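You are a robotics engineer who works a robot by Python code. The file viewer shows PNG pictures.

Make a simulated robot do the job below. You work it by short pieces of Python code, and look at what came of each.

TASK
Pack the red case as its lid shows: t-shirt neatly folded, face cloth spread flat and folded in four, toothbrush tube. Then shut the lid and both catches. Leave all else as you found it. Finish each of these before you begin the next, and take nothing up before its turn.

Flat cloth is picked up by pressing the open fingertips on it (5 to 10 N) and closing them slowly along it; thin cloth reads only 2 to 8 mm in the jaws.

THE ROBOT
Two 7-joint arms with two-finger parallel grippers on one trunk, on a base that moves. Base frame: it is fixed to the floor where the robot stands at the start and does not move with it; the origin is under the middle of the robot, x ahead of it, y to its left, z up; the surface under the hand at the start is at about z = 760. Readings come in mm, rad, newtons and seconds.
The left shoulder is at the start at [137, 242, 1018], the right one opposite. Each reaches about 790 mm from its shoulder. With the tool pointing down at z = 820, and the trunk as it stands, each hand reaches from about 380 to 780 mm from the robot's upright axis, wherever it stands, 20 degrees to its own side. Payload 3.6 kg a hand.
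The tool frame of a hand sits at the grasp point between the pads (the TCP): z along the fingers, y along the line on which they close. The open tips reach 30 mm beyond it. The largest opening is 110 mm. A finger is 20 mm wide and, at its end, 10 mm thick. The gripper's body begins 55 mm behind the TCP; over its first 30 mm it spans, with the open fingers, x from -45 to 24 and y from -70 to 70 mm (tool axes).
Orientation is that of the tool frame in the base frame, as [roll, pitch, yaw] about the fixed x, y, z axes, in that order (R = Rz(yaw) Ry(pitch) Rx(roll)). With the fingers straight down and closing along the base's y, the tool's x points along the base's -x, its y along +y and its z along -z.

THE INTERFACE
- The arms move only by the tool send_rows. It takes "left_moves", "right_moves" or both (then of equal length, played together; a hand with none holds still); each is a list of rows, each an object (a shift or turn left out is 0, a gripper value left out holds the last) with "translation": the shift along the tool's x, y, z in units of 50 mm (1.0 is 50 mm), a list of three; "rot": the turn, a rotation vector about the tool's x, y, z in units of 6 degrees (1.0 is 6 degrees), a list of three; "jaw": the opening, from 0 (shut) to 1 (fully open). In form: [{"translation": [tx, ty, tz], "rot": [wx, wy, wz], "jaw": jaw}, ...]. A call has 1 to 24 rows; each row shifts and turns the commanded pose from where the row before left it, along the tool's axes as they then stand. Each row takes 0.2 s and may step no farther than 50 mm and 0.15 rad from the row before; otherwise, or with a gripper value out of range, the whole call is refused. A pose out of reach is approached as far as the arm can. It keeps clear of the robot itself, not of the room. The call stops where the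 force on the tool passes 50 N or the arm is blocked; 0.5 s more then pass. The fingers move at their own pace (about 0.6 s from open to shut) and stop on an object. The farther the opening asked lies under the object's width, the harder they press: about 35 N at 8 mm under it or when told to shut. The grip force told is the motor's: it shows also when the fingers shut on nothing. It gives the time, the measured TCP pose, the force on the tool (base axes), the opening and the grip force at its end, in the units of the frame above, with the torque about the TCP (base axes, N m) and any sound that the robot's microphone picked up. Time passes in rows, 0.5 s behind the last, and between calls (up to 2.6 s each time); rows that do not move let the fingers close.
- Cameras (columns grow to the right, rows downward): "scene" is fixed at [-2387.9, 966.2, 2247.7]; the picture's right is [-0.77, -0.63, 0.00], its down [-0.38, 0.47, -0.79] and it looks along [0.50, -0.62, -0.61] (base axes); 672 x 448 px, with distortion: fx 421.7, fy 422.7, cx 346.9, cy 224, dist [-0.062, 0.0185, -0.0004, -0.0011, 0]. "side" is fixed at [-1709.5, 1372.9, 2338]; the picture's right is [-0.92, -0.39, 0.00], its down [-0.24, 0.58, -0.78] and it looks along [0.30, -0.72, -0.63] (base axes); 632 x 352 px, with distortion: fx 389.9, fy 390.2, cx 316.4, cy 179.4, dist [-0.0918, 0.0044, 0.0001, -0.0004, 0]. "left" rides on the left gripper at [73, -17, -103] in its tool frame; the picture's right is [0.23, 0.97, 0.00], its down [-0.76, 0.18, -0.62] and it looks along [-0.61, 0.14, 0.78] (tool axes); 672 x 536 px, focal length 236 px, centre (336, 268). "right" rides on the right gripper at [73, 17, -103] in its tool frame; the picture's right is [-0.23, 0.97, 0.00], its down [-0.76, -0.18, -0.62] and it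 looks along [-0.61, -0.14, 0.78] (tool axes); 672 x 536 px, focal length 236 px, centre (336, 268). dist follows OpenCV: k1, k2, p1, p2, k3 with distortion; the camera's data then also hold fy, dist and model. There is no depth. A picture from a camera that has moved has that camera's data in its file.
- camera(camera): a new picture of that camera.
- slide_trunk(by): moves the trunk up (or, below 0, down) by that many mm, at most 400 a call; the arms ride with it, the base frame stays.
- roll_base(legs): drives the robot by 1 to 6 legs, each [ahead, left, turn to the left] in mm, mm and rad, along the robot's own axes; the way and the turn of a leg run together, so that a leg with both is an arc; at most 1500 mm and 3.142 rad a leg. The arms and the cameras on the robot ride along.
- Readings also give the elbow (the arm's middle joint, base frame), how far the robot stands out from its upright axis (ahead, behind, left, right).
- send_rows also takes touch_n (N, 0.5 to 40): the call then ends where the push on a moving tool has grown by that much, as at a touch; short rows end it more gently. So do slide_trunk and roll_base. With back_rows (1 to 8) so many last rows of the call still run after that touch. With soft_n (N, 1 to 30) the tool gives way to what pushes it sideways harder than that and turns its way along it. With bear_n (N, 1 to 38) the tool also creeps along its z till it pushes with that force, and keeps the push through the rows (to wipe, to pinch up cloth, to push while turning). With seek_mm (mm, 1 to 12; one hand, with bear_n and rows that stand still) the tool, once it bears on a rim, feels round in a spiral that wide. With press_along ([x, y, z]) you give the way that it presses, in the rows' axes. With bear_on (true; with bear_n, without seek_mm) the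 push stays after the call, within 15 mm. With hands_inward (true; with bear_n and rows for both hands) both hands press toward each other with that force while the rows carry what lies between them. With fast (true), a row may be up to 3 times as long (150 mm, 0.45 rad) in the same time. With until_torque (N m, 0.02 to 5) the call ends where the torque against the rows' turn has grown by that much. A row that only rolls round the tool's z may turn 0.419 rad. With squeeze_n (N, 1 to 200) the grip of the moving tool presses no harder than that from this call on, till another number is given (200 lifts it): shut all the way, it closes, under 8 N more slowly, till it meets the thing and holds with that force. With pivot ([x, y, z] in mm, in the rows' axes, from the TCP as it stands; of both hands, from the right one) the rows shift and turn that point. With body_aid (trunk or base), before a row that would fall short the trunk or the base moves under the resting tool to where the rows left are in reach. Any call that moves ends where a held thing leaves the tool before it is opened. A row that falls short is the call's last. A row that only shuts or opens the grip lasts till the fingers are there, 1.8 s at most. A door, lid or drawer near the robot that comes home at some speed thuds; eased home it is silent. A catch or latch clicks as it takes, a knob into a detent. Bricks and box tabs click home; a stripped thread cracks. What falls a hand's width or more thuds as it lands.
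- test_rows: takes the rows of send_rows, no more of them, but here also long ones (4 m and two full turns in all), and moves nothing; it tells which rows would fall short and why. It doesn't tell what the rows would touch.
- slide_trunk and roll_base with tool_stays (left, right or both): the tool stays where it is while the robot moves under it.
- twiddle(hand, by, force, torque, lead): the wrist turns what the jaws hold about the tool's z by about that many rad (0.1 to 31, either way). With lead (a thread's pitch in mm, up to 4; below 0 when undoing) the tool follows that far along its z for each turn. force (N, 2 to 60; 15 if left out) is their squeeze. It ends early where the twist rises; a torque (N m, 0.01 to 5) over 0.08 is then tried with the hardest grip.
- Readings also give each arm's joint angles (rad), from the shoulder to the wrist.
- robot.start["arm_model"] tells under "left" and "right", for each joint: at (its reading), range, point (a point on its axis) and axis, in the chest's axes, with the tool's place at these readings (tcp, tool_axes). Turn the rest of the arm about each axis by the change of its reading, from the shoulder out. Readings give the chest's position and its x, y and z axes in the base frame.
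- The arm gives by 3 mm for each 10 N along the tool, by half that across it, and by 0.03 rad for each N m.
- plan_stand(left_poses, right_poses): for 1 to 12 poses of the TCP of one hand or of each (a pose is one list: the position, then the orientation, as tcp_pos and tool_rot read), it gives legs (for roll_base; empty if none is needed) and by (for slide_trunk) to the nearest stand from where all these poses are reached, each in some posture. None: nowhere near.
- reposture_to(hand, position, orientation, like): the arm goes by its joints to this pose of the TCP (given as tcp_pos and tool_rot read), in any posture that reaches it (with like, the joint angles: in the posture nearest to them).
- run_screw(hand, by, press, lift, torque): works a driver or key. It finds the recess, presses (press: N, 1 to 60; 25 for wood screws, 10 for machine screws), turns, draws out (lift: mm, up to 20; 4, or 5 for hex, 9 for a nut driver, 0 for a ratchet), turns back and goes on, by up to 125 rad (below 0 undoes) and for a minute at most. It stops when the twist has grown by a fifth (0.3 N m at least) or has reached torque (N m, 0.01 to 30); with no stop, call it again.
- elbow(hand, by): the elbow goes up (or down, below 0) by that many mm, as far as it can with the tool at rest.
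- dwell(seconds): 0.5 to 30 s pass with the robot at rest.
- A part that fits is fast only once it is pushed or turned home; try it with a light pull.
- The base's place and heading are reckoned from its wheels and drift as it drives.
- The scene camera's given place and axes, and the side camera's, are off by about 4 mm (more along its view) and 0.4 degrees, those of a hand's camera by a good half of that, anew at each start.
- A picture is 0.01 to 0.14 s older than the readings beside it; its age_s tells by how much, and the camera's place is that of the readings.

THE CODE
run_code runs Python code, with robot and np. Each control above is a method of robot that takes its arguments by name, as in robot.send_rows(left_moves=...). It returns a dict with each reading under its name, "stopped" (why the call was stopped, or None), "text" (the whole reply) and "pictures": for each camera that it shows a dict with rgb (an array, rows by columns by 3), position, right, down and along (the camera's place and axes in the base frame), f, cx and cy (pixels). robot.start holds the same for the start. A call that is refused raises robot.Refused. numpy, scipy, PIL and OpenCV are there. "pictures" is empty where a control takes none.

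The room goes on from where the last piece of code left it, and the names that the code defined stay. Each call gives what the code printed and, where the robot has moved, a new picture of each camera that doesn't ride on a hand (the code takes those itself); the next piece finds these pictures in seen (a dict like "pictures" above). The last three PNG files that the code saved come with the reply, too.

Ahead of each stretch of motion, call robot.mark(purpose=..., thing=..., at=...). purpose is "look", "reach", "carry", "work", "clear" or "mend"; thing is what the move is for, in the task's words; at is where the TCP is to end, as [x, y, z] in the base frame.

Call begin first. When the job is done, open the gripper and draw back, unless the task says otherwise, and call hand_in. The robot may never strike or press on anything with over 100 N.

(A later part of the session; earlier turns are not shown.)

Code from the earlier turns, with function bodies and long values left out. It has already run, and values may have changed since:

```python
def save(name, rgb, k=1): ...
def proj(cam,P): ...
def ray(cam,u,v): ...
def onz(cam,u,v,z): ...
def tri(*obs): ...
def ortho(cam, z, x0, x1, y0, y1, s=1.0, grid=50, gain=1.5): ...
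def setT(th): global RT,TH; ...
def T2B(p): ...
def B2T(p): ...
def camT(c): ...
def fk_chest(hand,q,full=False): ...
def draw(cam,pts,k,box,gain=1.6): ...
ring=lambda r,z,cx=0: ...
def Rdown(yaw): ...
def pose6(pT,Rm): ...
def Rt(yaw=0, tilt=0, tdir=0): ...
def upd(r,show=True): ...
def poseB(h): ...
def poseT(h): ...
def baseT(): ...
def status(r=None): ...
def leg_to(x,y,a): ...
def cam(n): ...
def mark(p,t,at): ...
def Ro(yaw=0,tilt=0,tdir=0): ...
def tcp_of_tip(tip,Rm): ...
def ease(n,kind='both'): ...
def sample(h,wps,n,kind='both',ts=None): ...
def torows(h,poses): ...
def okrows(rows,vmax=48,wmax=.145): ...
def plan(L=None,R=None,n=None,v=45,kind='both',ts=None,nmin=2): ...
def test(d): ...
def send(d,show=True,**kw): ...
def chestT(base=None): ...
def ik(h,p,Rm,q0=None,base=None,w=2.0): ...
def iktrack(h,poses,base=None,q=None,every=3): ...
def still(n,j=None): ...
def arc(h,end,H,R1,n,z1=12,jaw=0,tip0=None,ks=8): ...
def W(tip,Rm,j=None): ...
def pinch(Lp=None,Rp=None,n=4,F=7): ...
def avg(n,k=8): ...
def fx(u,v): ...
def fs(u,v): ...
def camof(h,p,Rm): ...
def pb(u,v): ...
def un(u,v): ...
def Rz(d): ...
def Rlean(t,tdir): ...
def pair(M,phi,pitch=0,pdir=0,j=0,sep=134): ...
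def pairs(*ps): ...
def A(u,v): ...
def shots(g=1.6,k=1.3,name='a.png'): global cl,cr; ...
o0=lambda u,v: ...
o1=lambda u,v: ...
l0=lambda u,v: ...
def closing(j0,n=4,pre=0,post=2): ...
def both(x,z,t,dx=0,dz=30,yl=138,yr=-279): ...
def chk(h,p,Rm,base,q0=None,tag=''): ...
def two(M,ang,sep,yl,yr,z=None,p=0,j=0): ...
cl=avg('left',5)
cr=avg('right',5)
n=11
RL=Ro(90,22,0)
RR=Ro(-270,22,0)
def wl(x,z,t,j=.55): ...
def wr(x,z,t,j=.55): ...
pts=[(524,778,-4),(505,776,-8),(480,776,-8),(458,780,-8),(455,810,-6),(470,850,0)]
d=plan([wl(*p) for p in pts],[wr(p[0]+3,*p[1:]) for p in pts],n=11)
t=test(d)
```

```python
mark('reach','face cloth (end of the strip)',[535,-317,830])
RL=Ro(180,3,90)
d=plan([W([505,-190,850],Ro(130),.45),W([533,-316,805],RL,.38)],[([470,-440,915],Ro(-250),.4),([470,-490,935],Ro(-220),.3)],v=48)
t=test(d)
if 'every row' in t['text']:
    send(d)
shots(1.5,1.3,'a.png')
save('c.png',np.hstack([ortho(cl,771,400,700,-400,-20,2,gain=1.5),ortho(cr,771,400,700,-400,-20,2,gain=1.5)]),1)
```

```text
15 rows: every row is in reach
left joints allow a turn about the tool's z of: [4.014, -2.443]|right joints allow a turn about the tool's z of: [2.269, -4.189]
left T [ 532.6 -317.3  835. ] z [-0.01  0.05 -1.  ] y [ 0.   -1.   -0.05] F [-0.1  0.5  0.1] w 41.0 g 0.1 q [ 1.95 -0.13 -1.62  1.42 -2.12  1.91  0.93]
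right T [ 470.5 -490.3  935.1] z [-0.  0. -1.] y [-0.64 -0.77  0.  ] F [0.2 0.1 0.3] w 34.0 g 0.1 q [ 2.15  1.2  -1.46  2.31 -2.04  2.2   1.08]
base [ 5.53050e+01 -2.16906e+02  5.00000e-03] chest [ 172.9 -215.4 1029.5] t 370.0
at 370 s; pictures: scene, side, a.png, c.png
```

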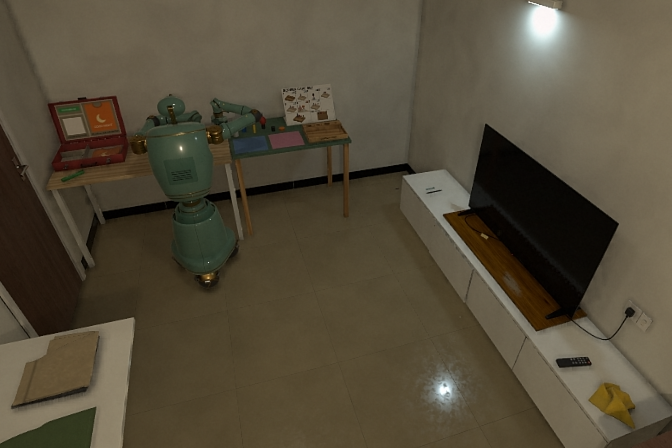

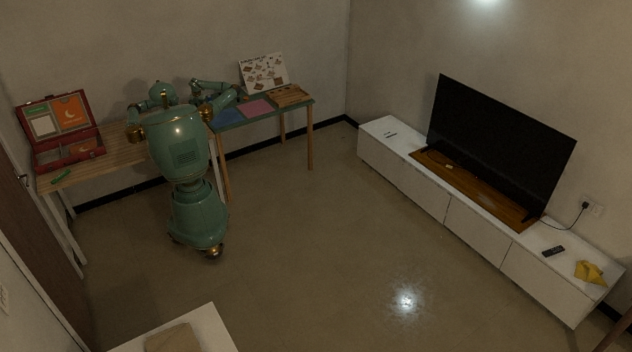

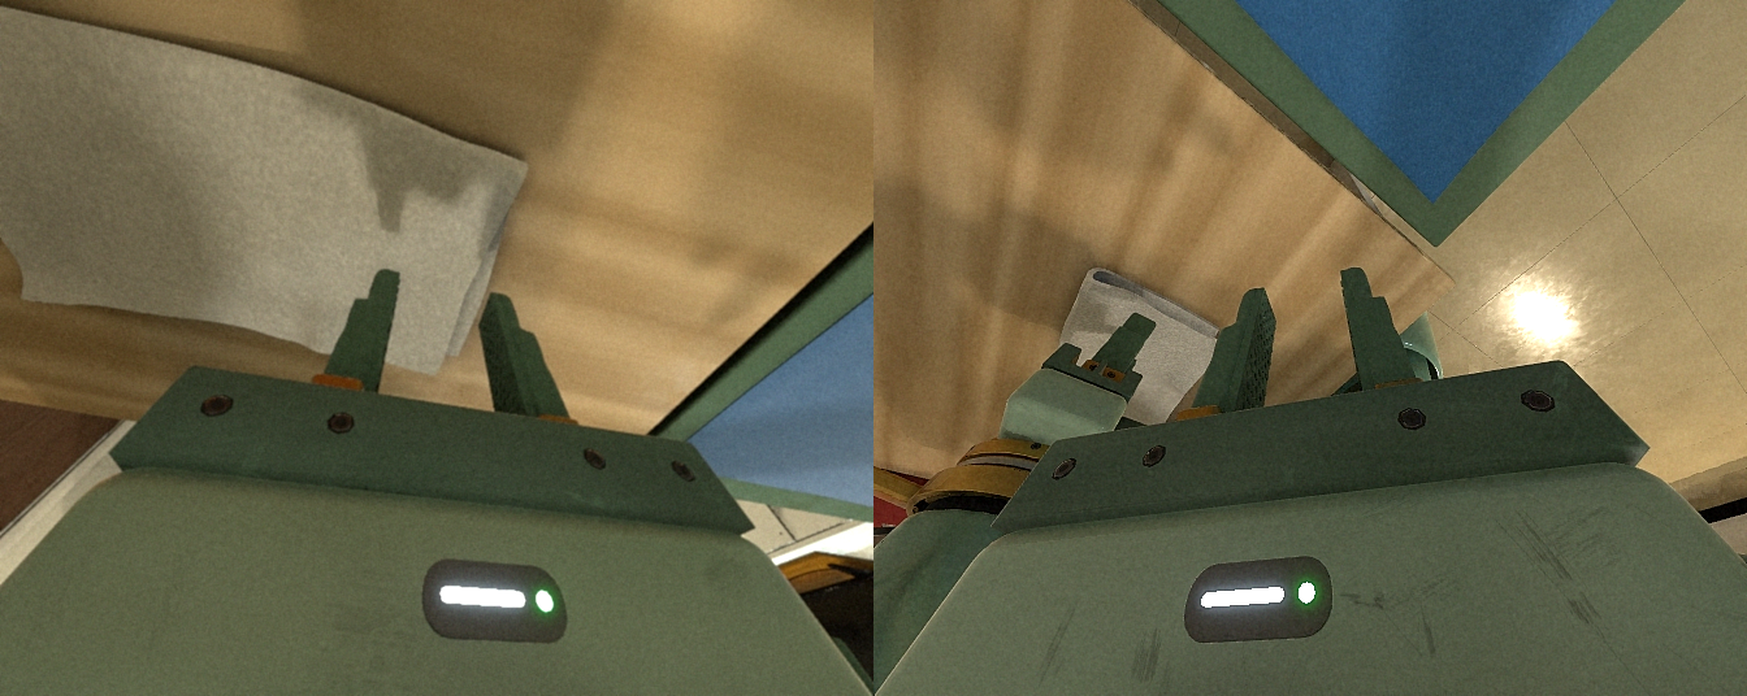

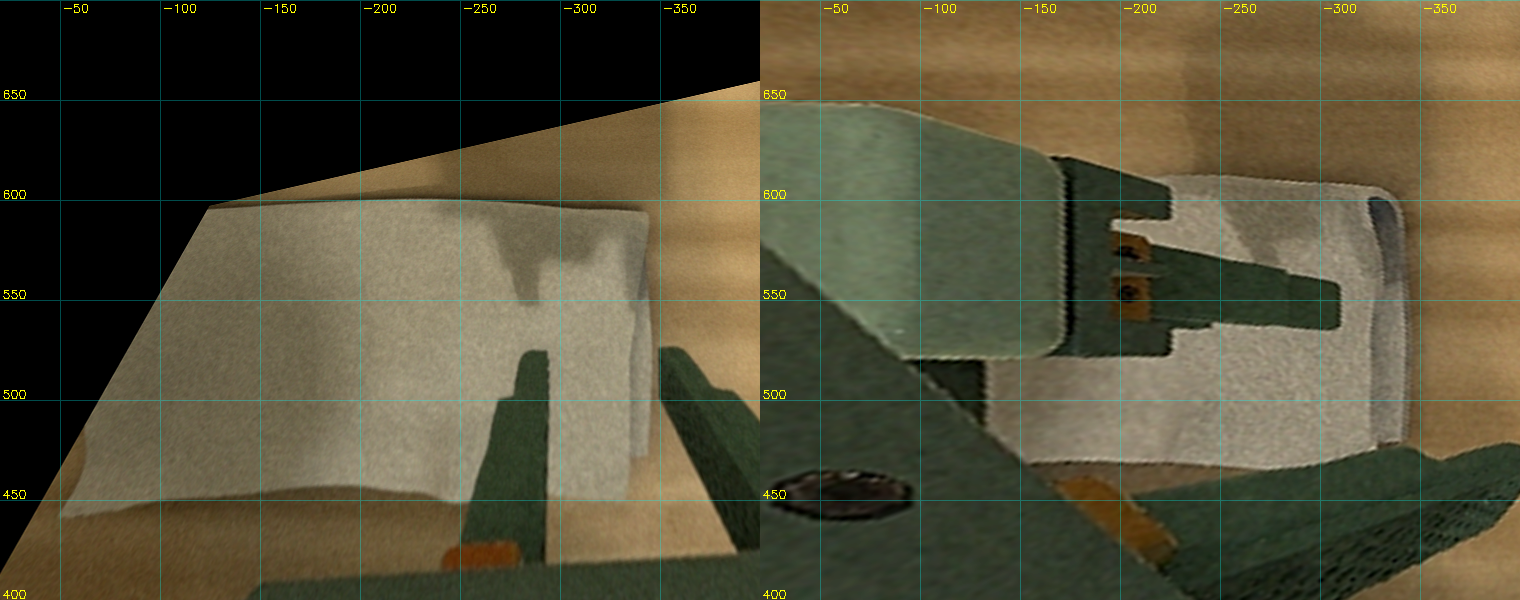

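```python
r=pinch(([531,-317.5,801],),None,n=4,F=8)
shots(1.5,1.3,'a.png')
save('c.png',np.hstack([ortho(cl,771,400,700,-400,-20,2,gain=1.5),ortho(cr,771,400,700,-400,-20,2,gain=1.5)]),1)
```

```text
touch [('left', array([ 531.6, -317.2,  795.2]), [1.8, 0.5, 7.8])]
left joints allow a turn about the tool's z of: [4.014, -2.269]
left T [ 531.2 -316.7  796.1] z [-0.    0.06 -1.  ] y [ 0.01 -1.   -0.06] F [-0.6  2.9  7.4] w 6.5 g 21.7 q [ 1.88 -0.14 -1.67  1.42 -2.16  1.85  0.96]
right T [ 470.  -490.   935.4] z [-0.  0. -1.] y [-0.64 -0.77  0.  ] F [-0.4  0.4  0.3] w 34.0 g 0.0 q [ 2.15  1.2  -1.46  2.31 -2.04  2.2   1.08]
base [ 5.53050e+01 -2.16906e+02  5.00000e-03] chest [ 172.3 -215.  1029.5] t 373.4
at 373 s; pictures: scene, side, a.png, c.png
```

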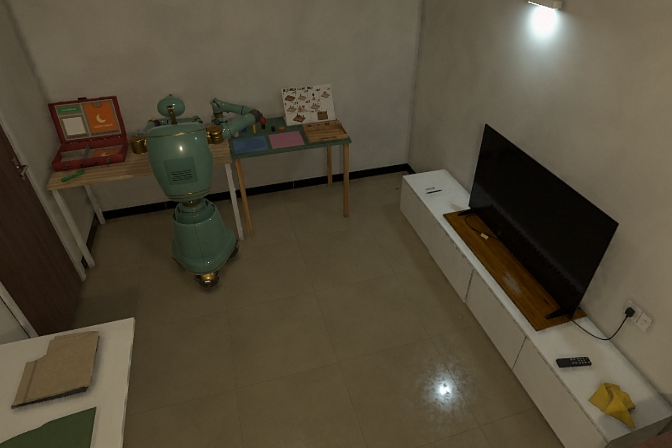

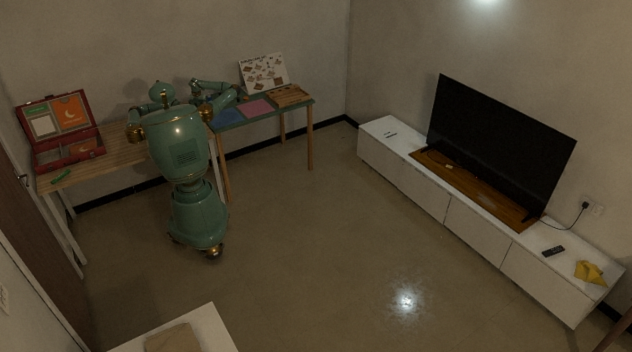

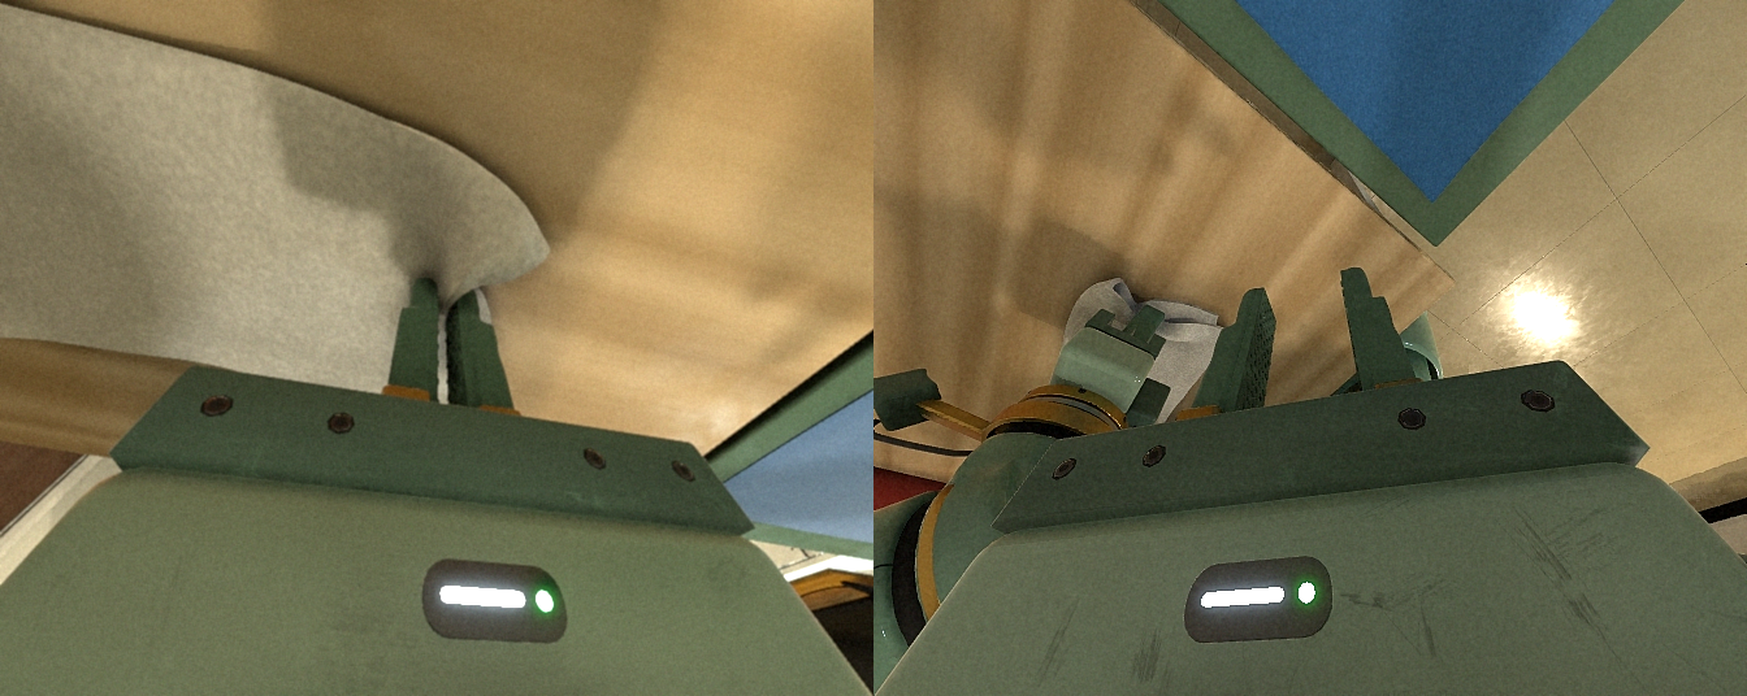

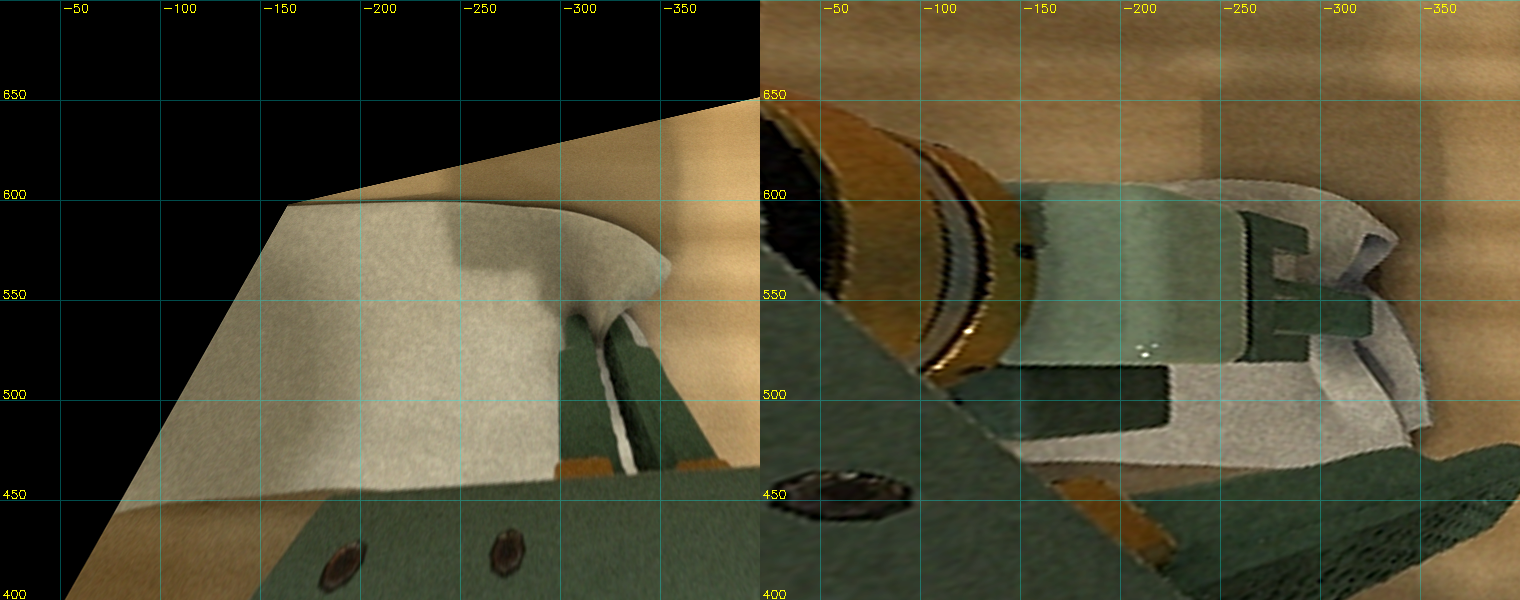

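```python
mark('work','face cloth (second fold)',[529,-225,875])
d=plan([W([531,-306,800],Ro(180,0,90),0),W([530,-275,833],Ro(180,8,-90),0),W([529,-232,846],Ro(180,18,-90),0)],None,n=6)
t=test(d)
if 'every row' in t['text']:
    send(d)
shots(1.5,1.3,'a.png')
save('c.png',np.hstack([ortho(cl,771,400,700,-400,-20,2,gain=1.5),draw(cr,[],3,(90,140,340,340),1.8)]),1)
```

```text
6 rows: every row is in reach
left joints allow a turn about the tool's z of: [4.014, -2.443]
left T [ 529.1 -222.4  871.6] z [-0.   -0.31 -0.95] y [-0.01 -0.95  0.31] F [ 0.2 -0.3 -1. ] w 5.0 g 34.9 q [ 1.82  0.38 -1.4   1.93 -2.09  1.7   1.  ]
right T [ 470.4 -490.1  935.3] z [-0.  0. -1.] y [-0.64 -0.77  0.  ] F [-0.3  0.1  0.2] w 34.0 g 0.0 q [ 2.15  1.2  -1.46  2.31 -2.04  2.2   1.08]
base [ 5.52770e+01 -2.17045e+02  5.00000e-03] chest [ 172.9 -215.1 1029.5] t 375.0
at 375 s; pictures: scene, side, a.png, c.png
```

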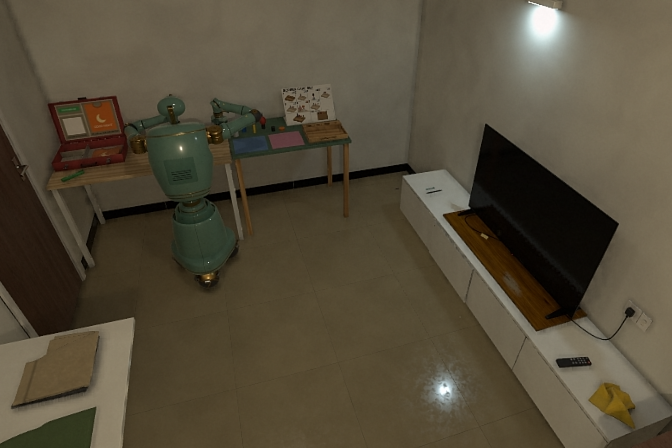

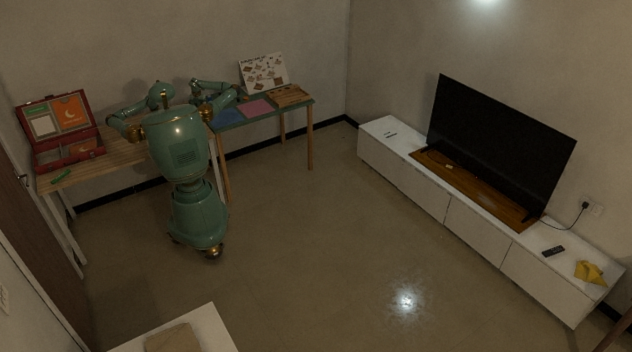

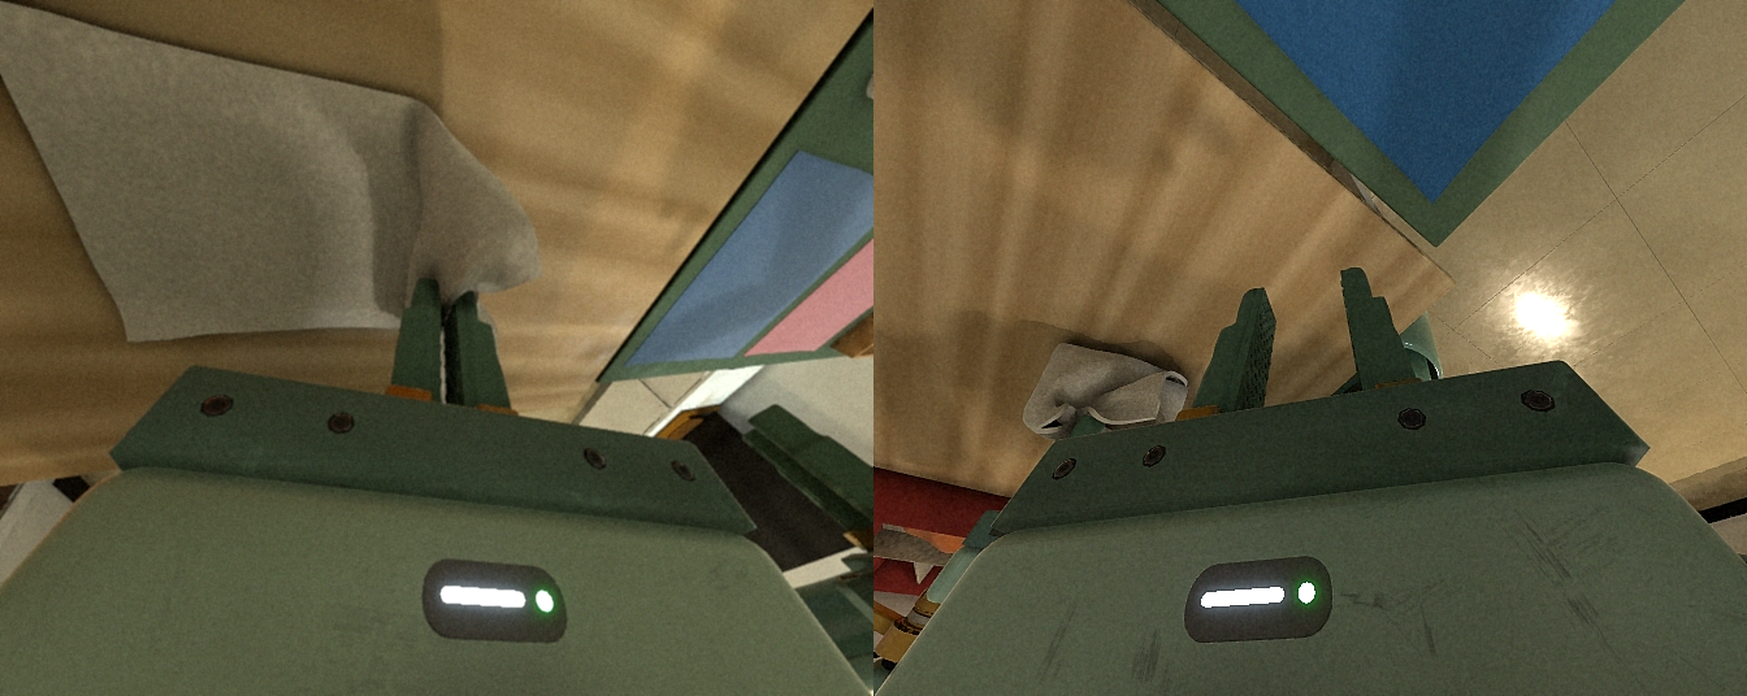

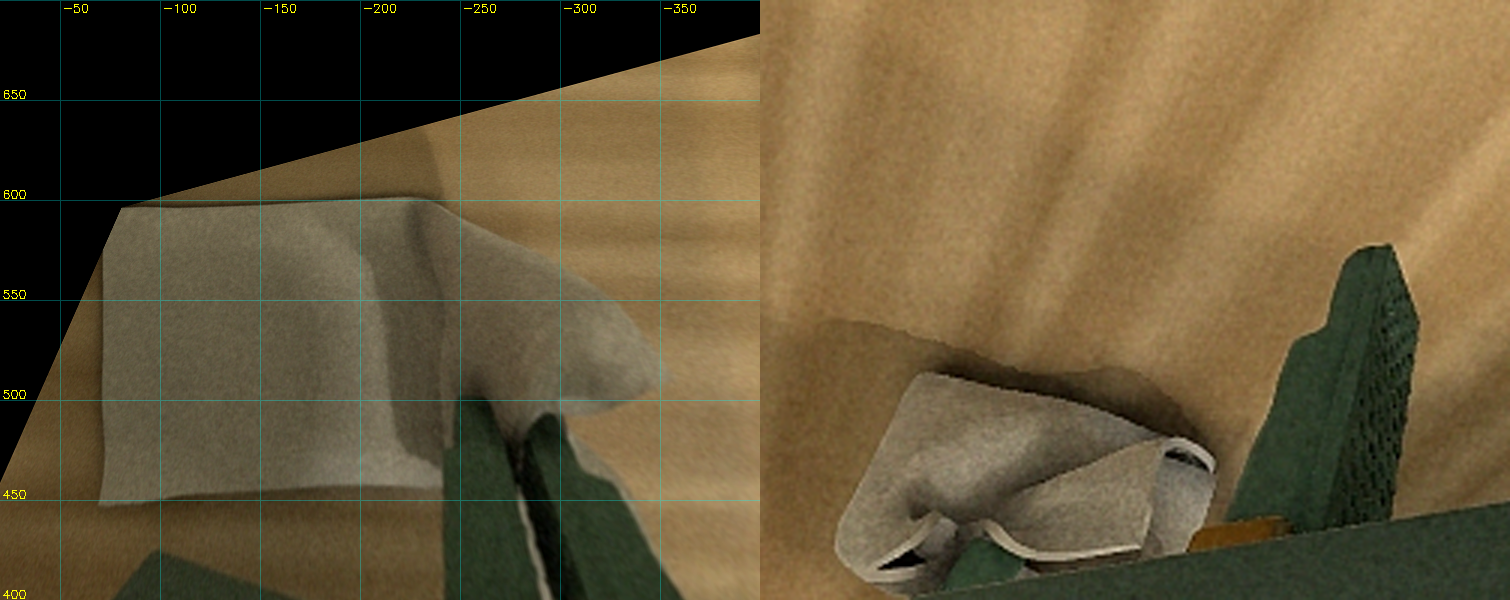

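```python
mark('work','face cloth (second fold)',[531,-98,815])
d=plan([W([530,-185,842],Ro(180,28,-90),0),W([531,-145,824],Ro(180,38,-90),0),W([531,-119,797],Ro(180,46,-90),0)],None,n=7)
t=test(d)
if 'every row' in t['text']:
    send(d)
shots(1.8,1.3,'a.png')
save('c.png',np.hstack([ortho(cl,775,400,700,-300,20,2,gain=1.8),draw(cr,[],3,(90,140,340,340),1.8)]),1)
```

```text
7 rows: every row is in reach
left joints allow a turn about the tool's z of: [3.491, -2.443]
left T [531.5 -97.1 817.2] z [ 0.   -0.72 -0.7 ] y [-0.   -0.7   0.72] F [ 0.6  0.5 -1. ] w 4.8 g 35.0 q [ 1.31  0.97 -1.12  2.1  -1.74  1.19  0.6 ]
right T [ 470.4 -490.1  935.2] z [-0.  0. -1.] y [-0.64 -0.77  0.  ] F [-0.   0.2  0.3] w 34.0 g 0.1 q [ 2.15  1.2  -1.46  2.31 -2.04  2.2   1.08]
base [ 5.52220e+01 -2.16961e+02  5.00000e-03] chest [ 172.9 -215.1 1029.5] t 377.1
at 378 s; pictures: scene, side, a.png, c.png
```

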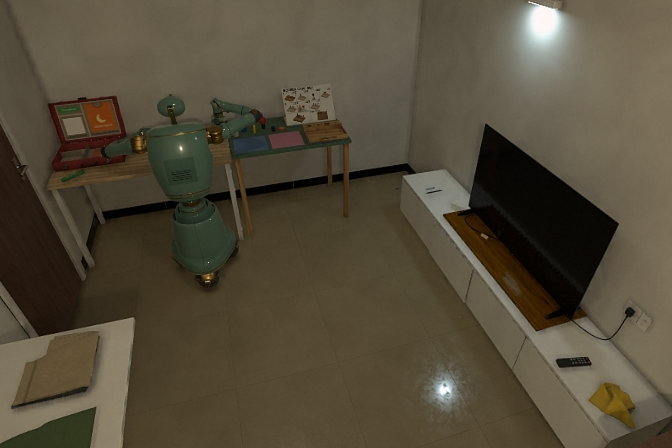

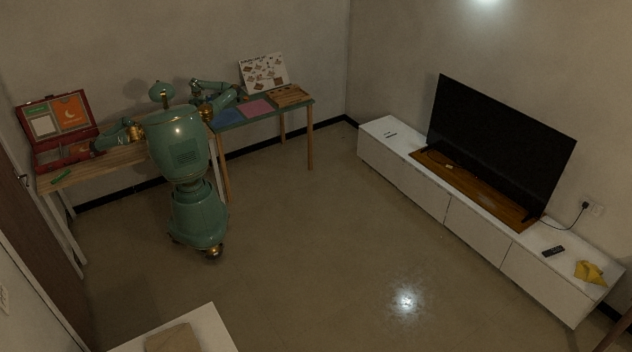

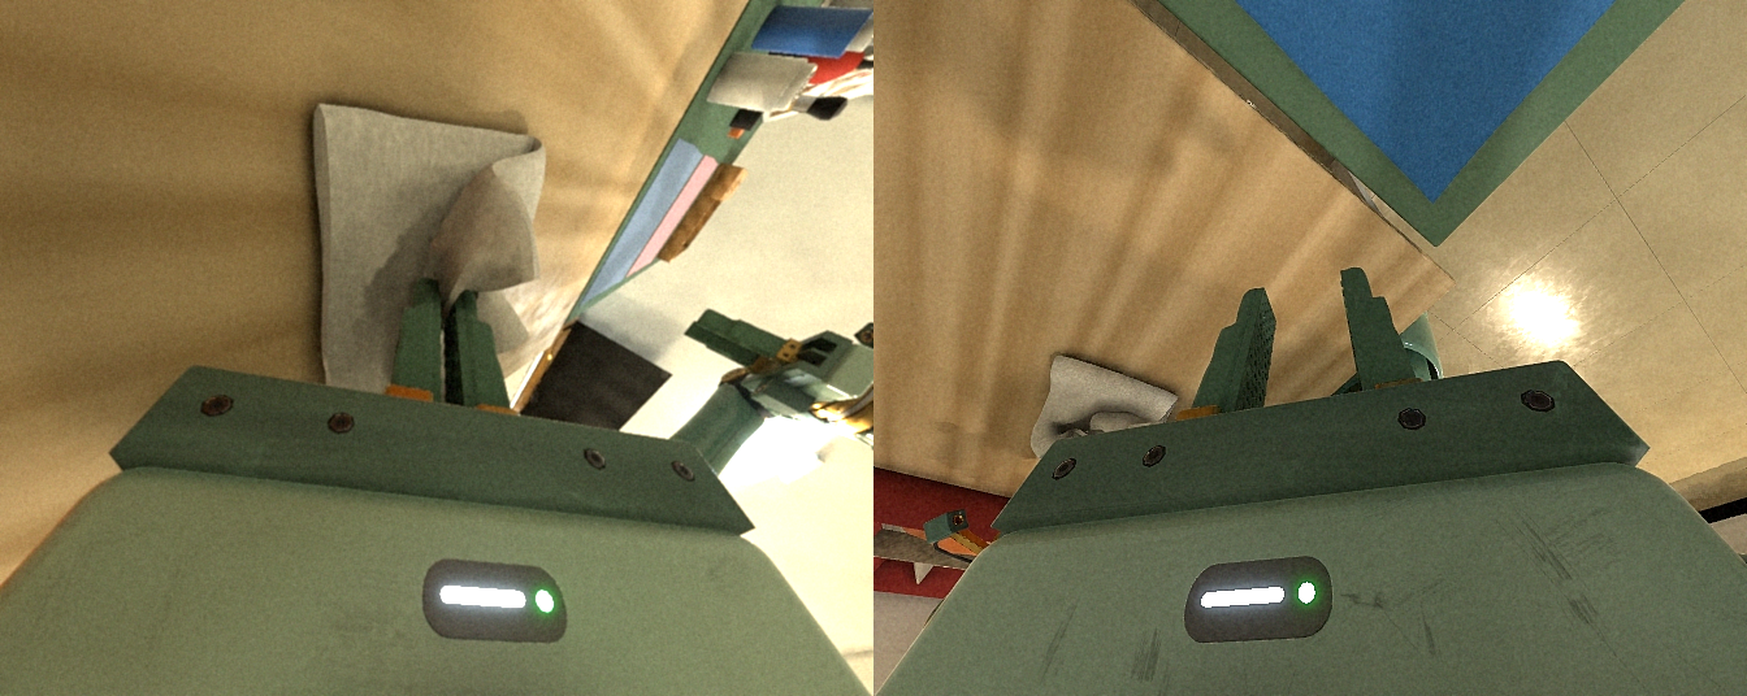

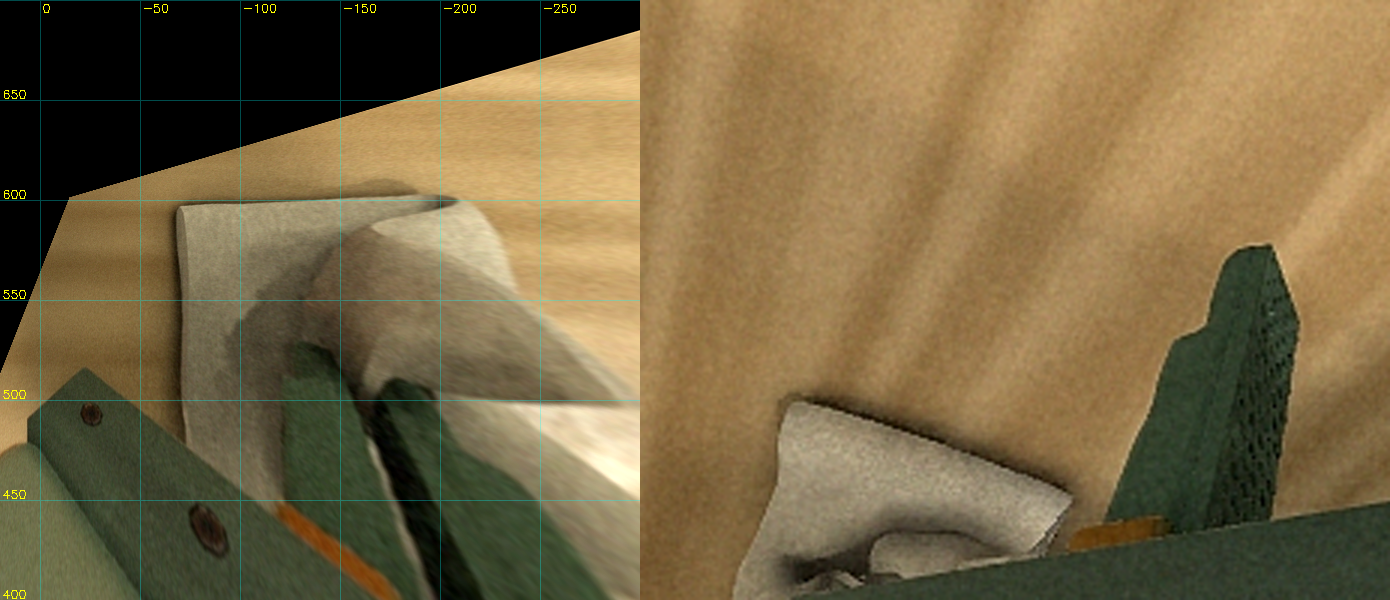

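```python
mark('clear','face cloth (lay the end over and let go)',[530,-130,870])
d=plan([W([531,-117,796],Ro(180,36,-90),.45)],None,n=3)
for r_ in d['left_moves']: r_['jaw']=.45
send(d,show=False)
d=plan([W([531,-102,789],Ro(180,18,-90),.45),W([531,-75,787],Ro(180,4,-90),.45),W([531,-50,789],Ro(180,0,-90),.45),W([531,-50,822],Ro(180),.45),W([530,-130,848],Ro(180),.45)],None,n=12)
t=test(d)
if 'every row' in t['text']:
    send(d)
shots(1.6,1.3,'a.png')
save('c.png',np.hstack([ortho(cl,780,400,700,-300,20,2,gain=1.6),draw(cr,[],3,(90,140,340,340),1.8)]),1)
```

```text
12 rows: every row is in reach
left joints allow a turn about the tool's z of: [3.84, -2.618]
left T [ 529.2 -131.8  878.4] z [-0.  0. -1.] y [ 0. -1. -0.] F [-0.4  0.6 -0.4] w 49.8 g 0.0 q [ 1.96  0.49 -1.48  1.98 -2.16  2.04  0.81]
right T [ 470.5 -490.2  935.1] z [-0.  0. -1.] y [-0.64 -0.77  0.  ] F [0.3 0.3 0.1] w 34.0 g 0.0 q [ 2.15  1.2  -1.46  2.31 -2.04  2.2   1.08]
base [ 5.53050e+01 -2.16906e+02  5.00000e-03] chest [ 172.9 -215.4 1029.5] t 381.5
at 382 s; pictures: scene, side, a.png, c.png
```

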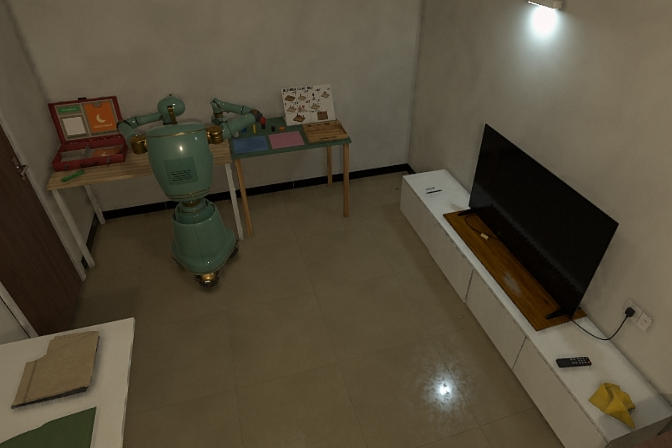

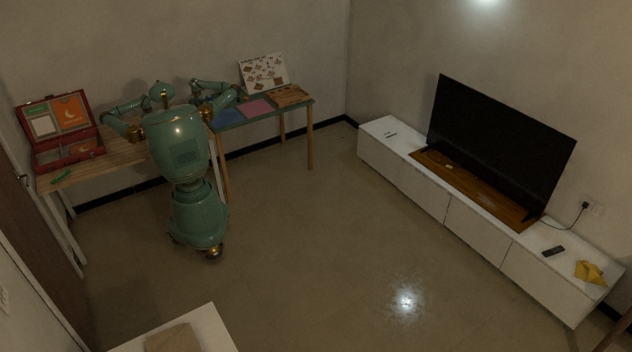

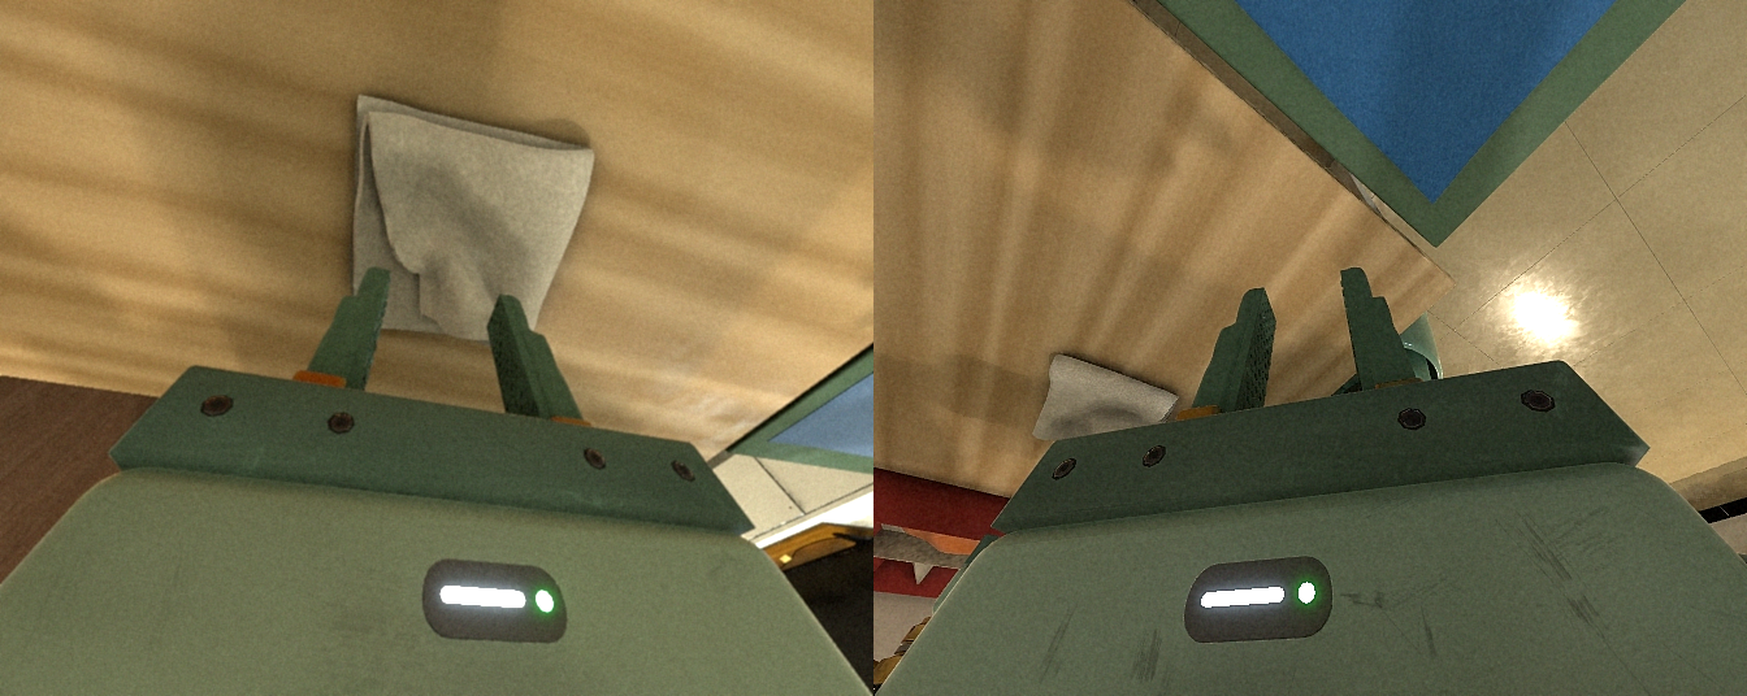

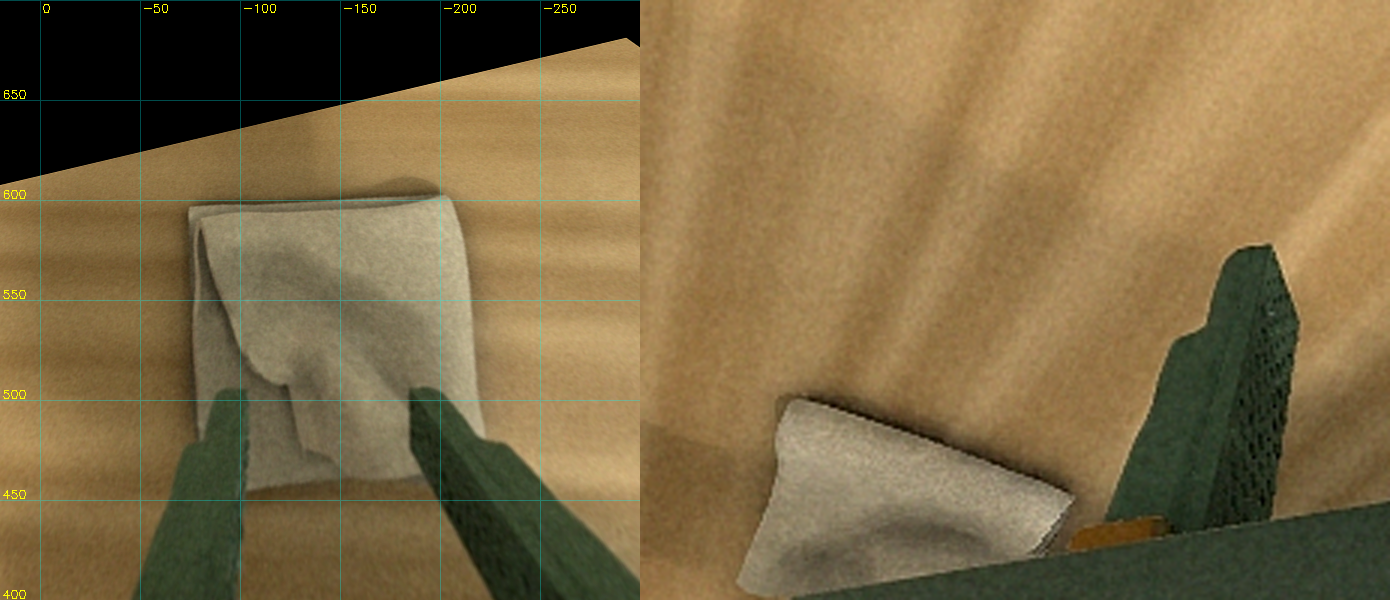

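```python
cl=avg('left',8)
def enh(im,lo,hi): return np.clip((im.astype(float)-lo)/(hi-lo)*255,0,255).astype(np.uint8)
im=draw(cl,[],5,(250,60,470,280),1.6)
save('a.png',enh(im,50,200),1)
```

```text
at 382 s; pictures: a.png
```

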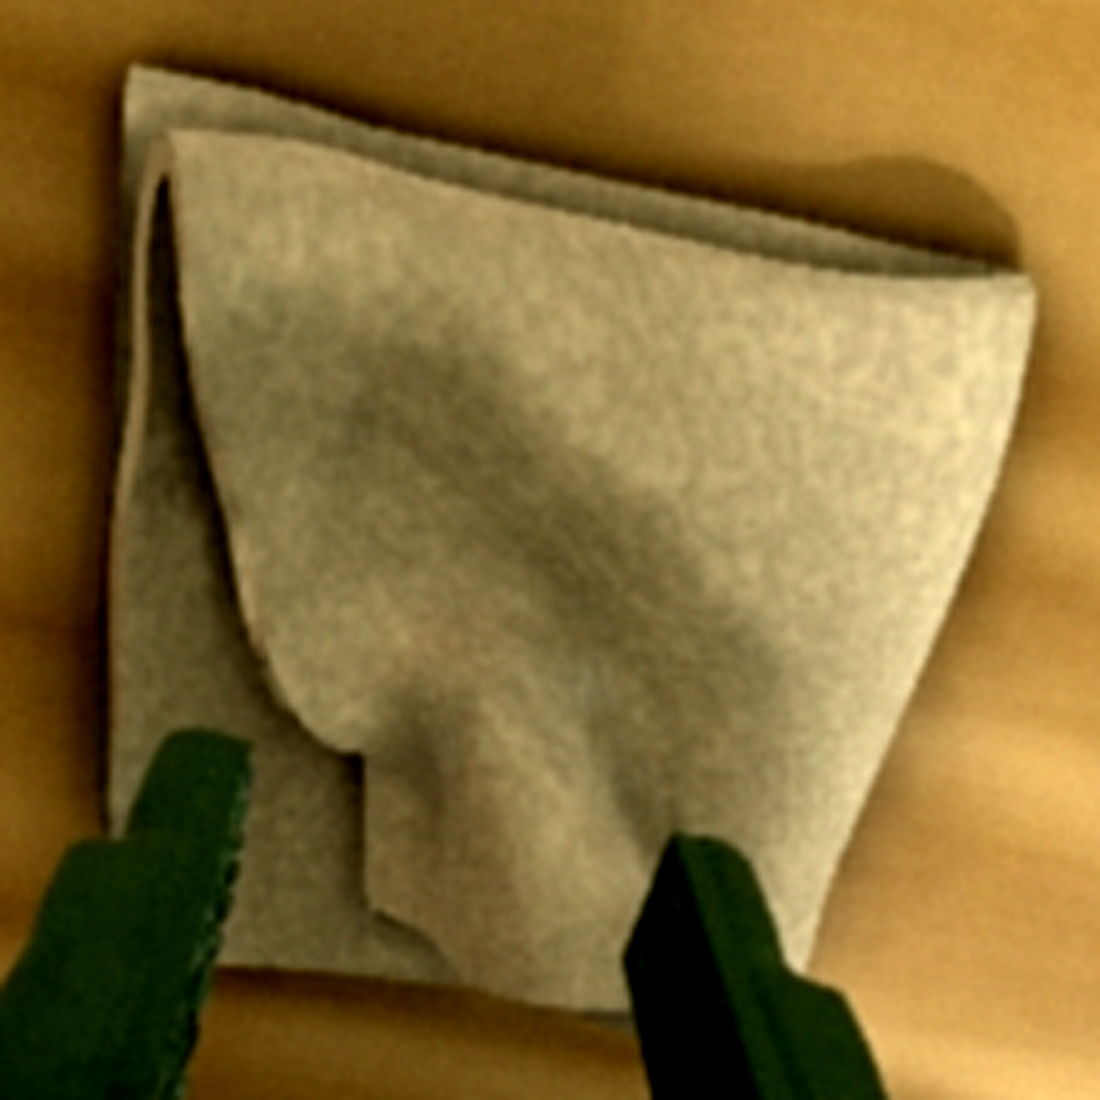

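```python
cl2=cl
mark('mend','face cloth (top corner slid back)',[487,-138,845])
d=plan([W([487,-138,815],Ro(180),.4)],None,n=4); test(d); send(d)
cl=avg('left',8)
save('a.png',enh(draw(cl,[],4,(200,0,500,320),1.6),50,200),1)
save('c.png',np.hstack([enh(ortho(cl2,785,420,630,-250,-40,3.5,gain=1.6),50,200),enh(ortho(cl,785,420,630,-250,-40,3.5,gain=1.6),50,200)]),1)
```

```text
4 rows: every row is in reach
left joints allow a turn about the tool's z of: [4.189, -2.443]
left T [ 487.  -137.   844.7] z [ 0.  0. -1.] y [-0.01 -1.   -0.  ] F [0.2 0.2 0. ] w 43.8 g 0.1 q [ 1.87  0.49 -1.5   2.14 -2.22  2.    0.97]
right T [ 470.5 -490.1  935.2] z [-0.  0. -1.] y [-0.64 -0.77  0.  ] F [0.2 0.5 0.1] w 34.0 g 0.1 q [ 2.15  1.2  -1.46  2.31 -2.04  2.2   1.08]
base [ 5.53050e+01 -2.16906e+02  5.00000e-03] chest [ 172.9 -215.1 1029.5] t 382.7
at 383 s; pictures: scene, side, a.png, c.png
```

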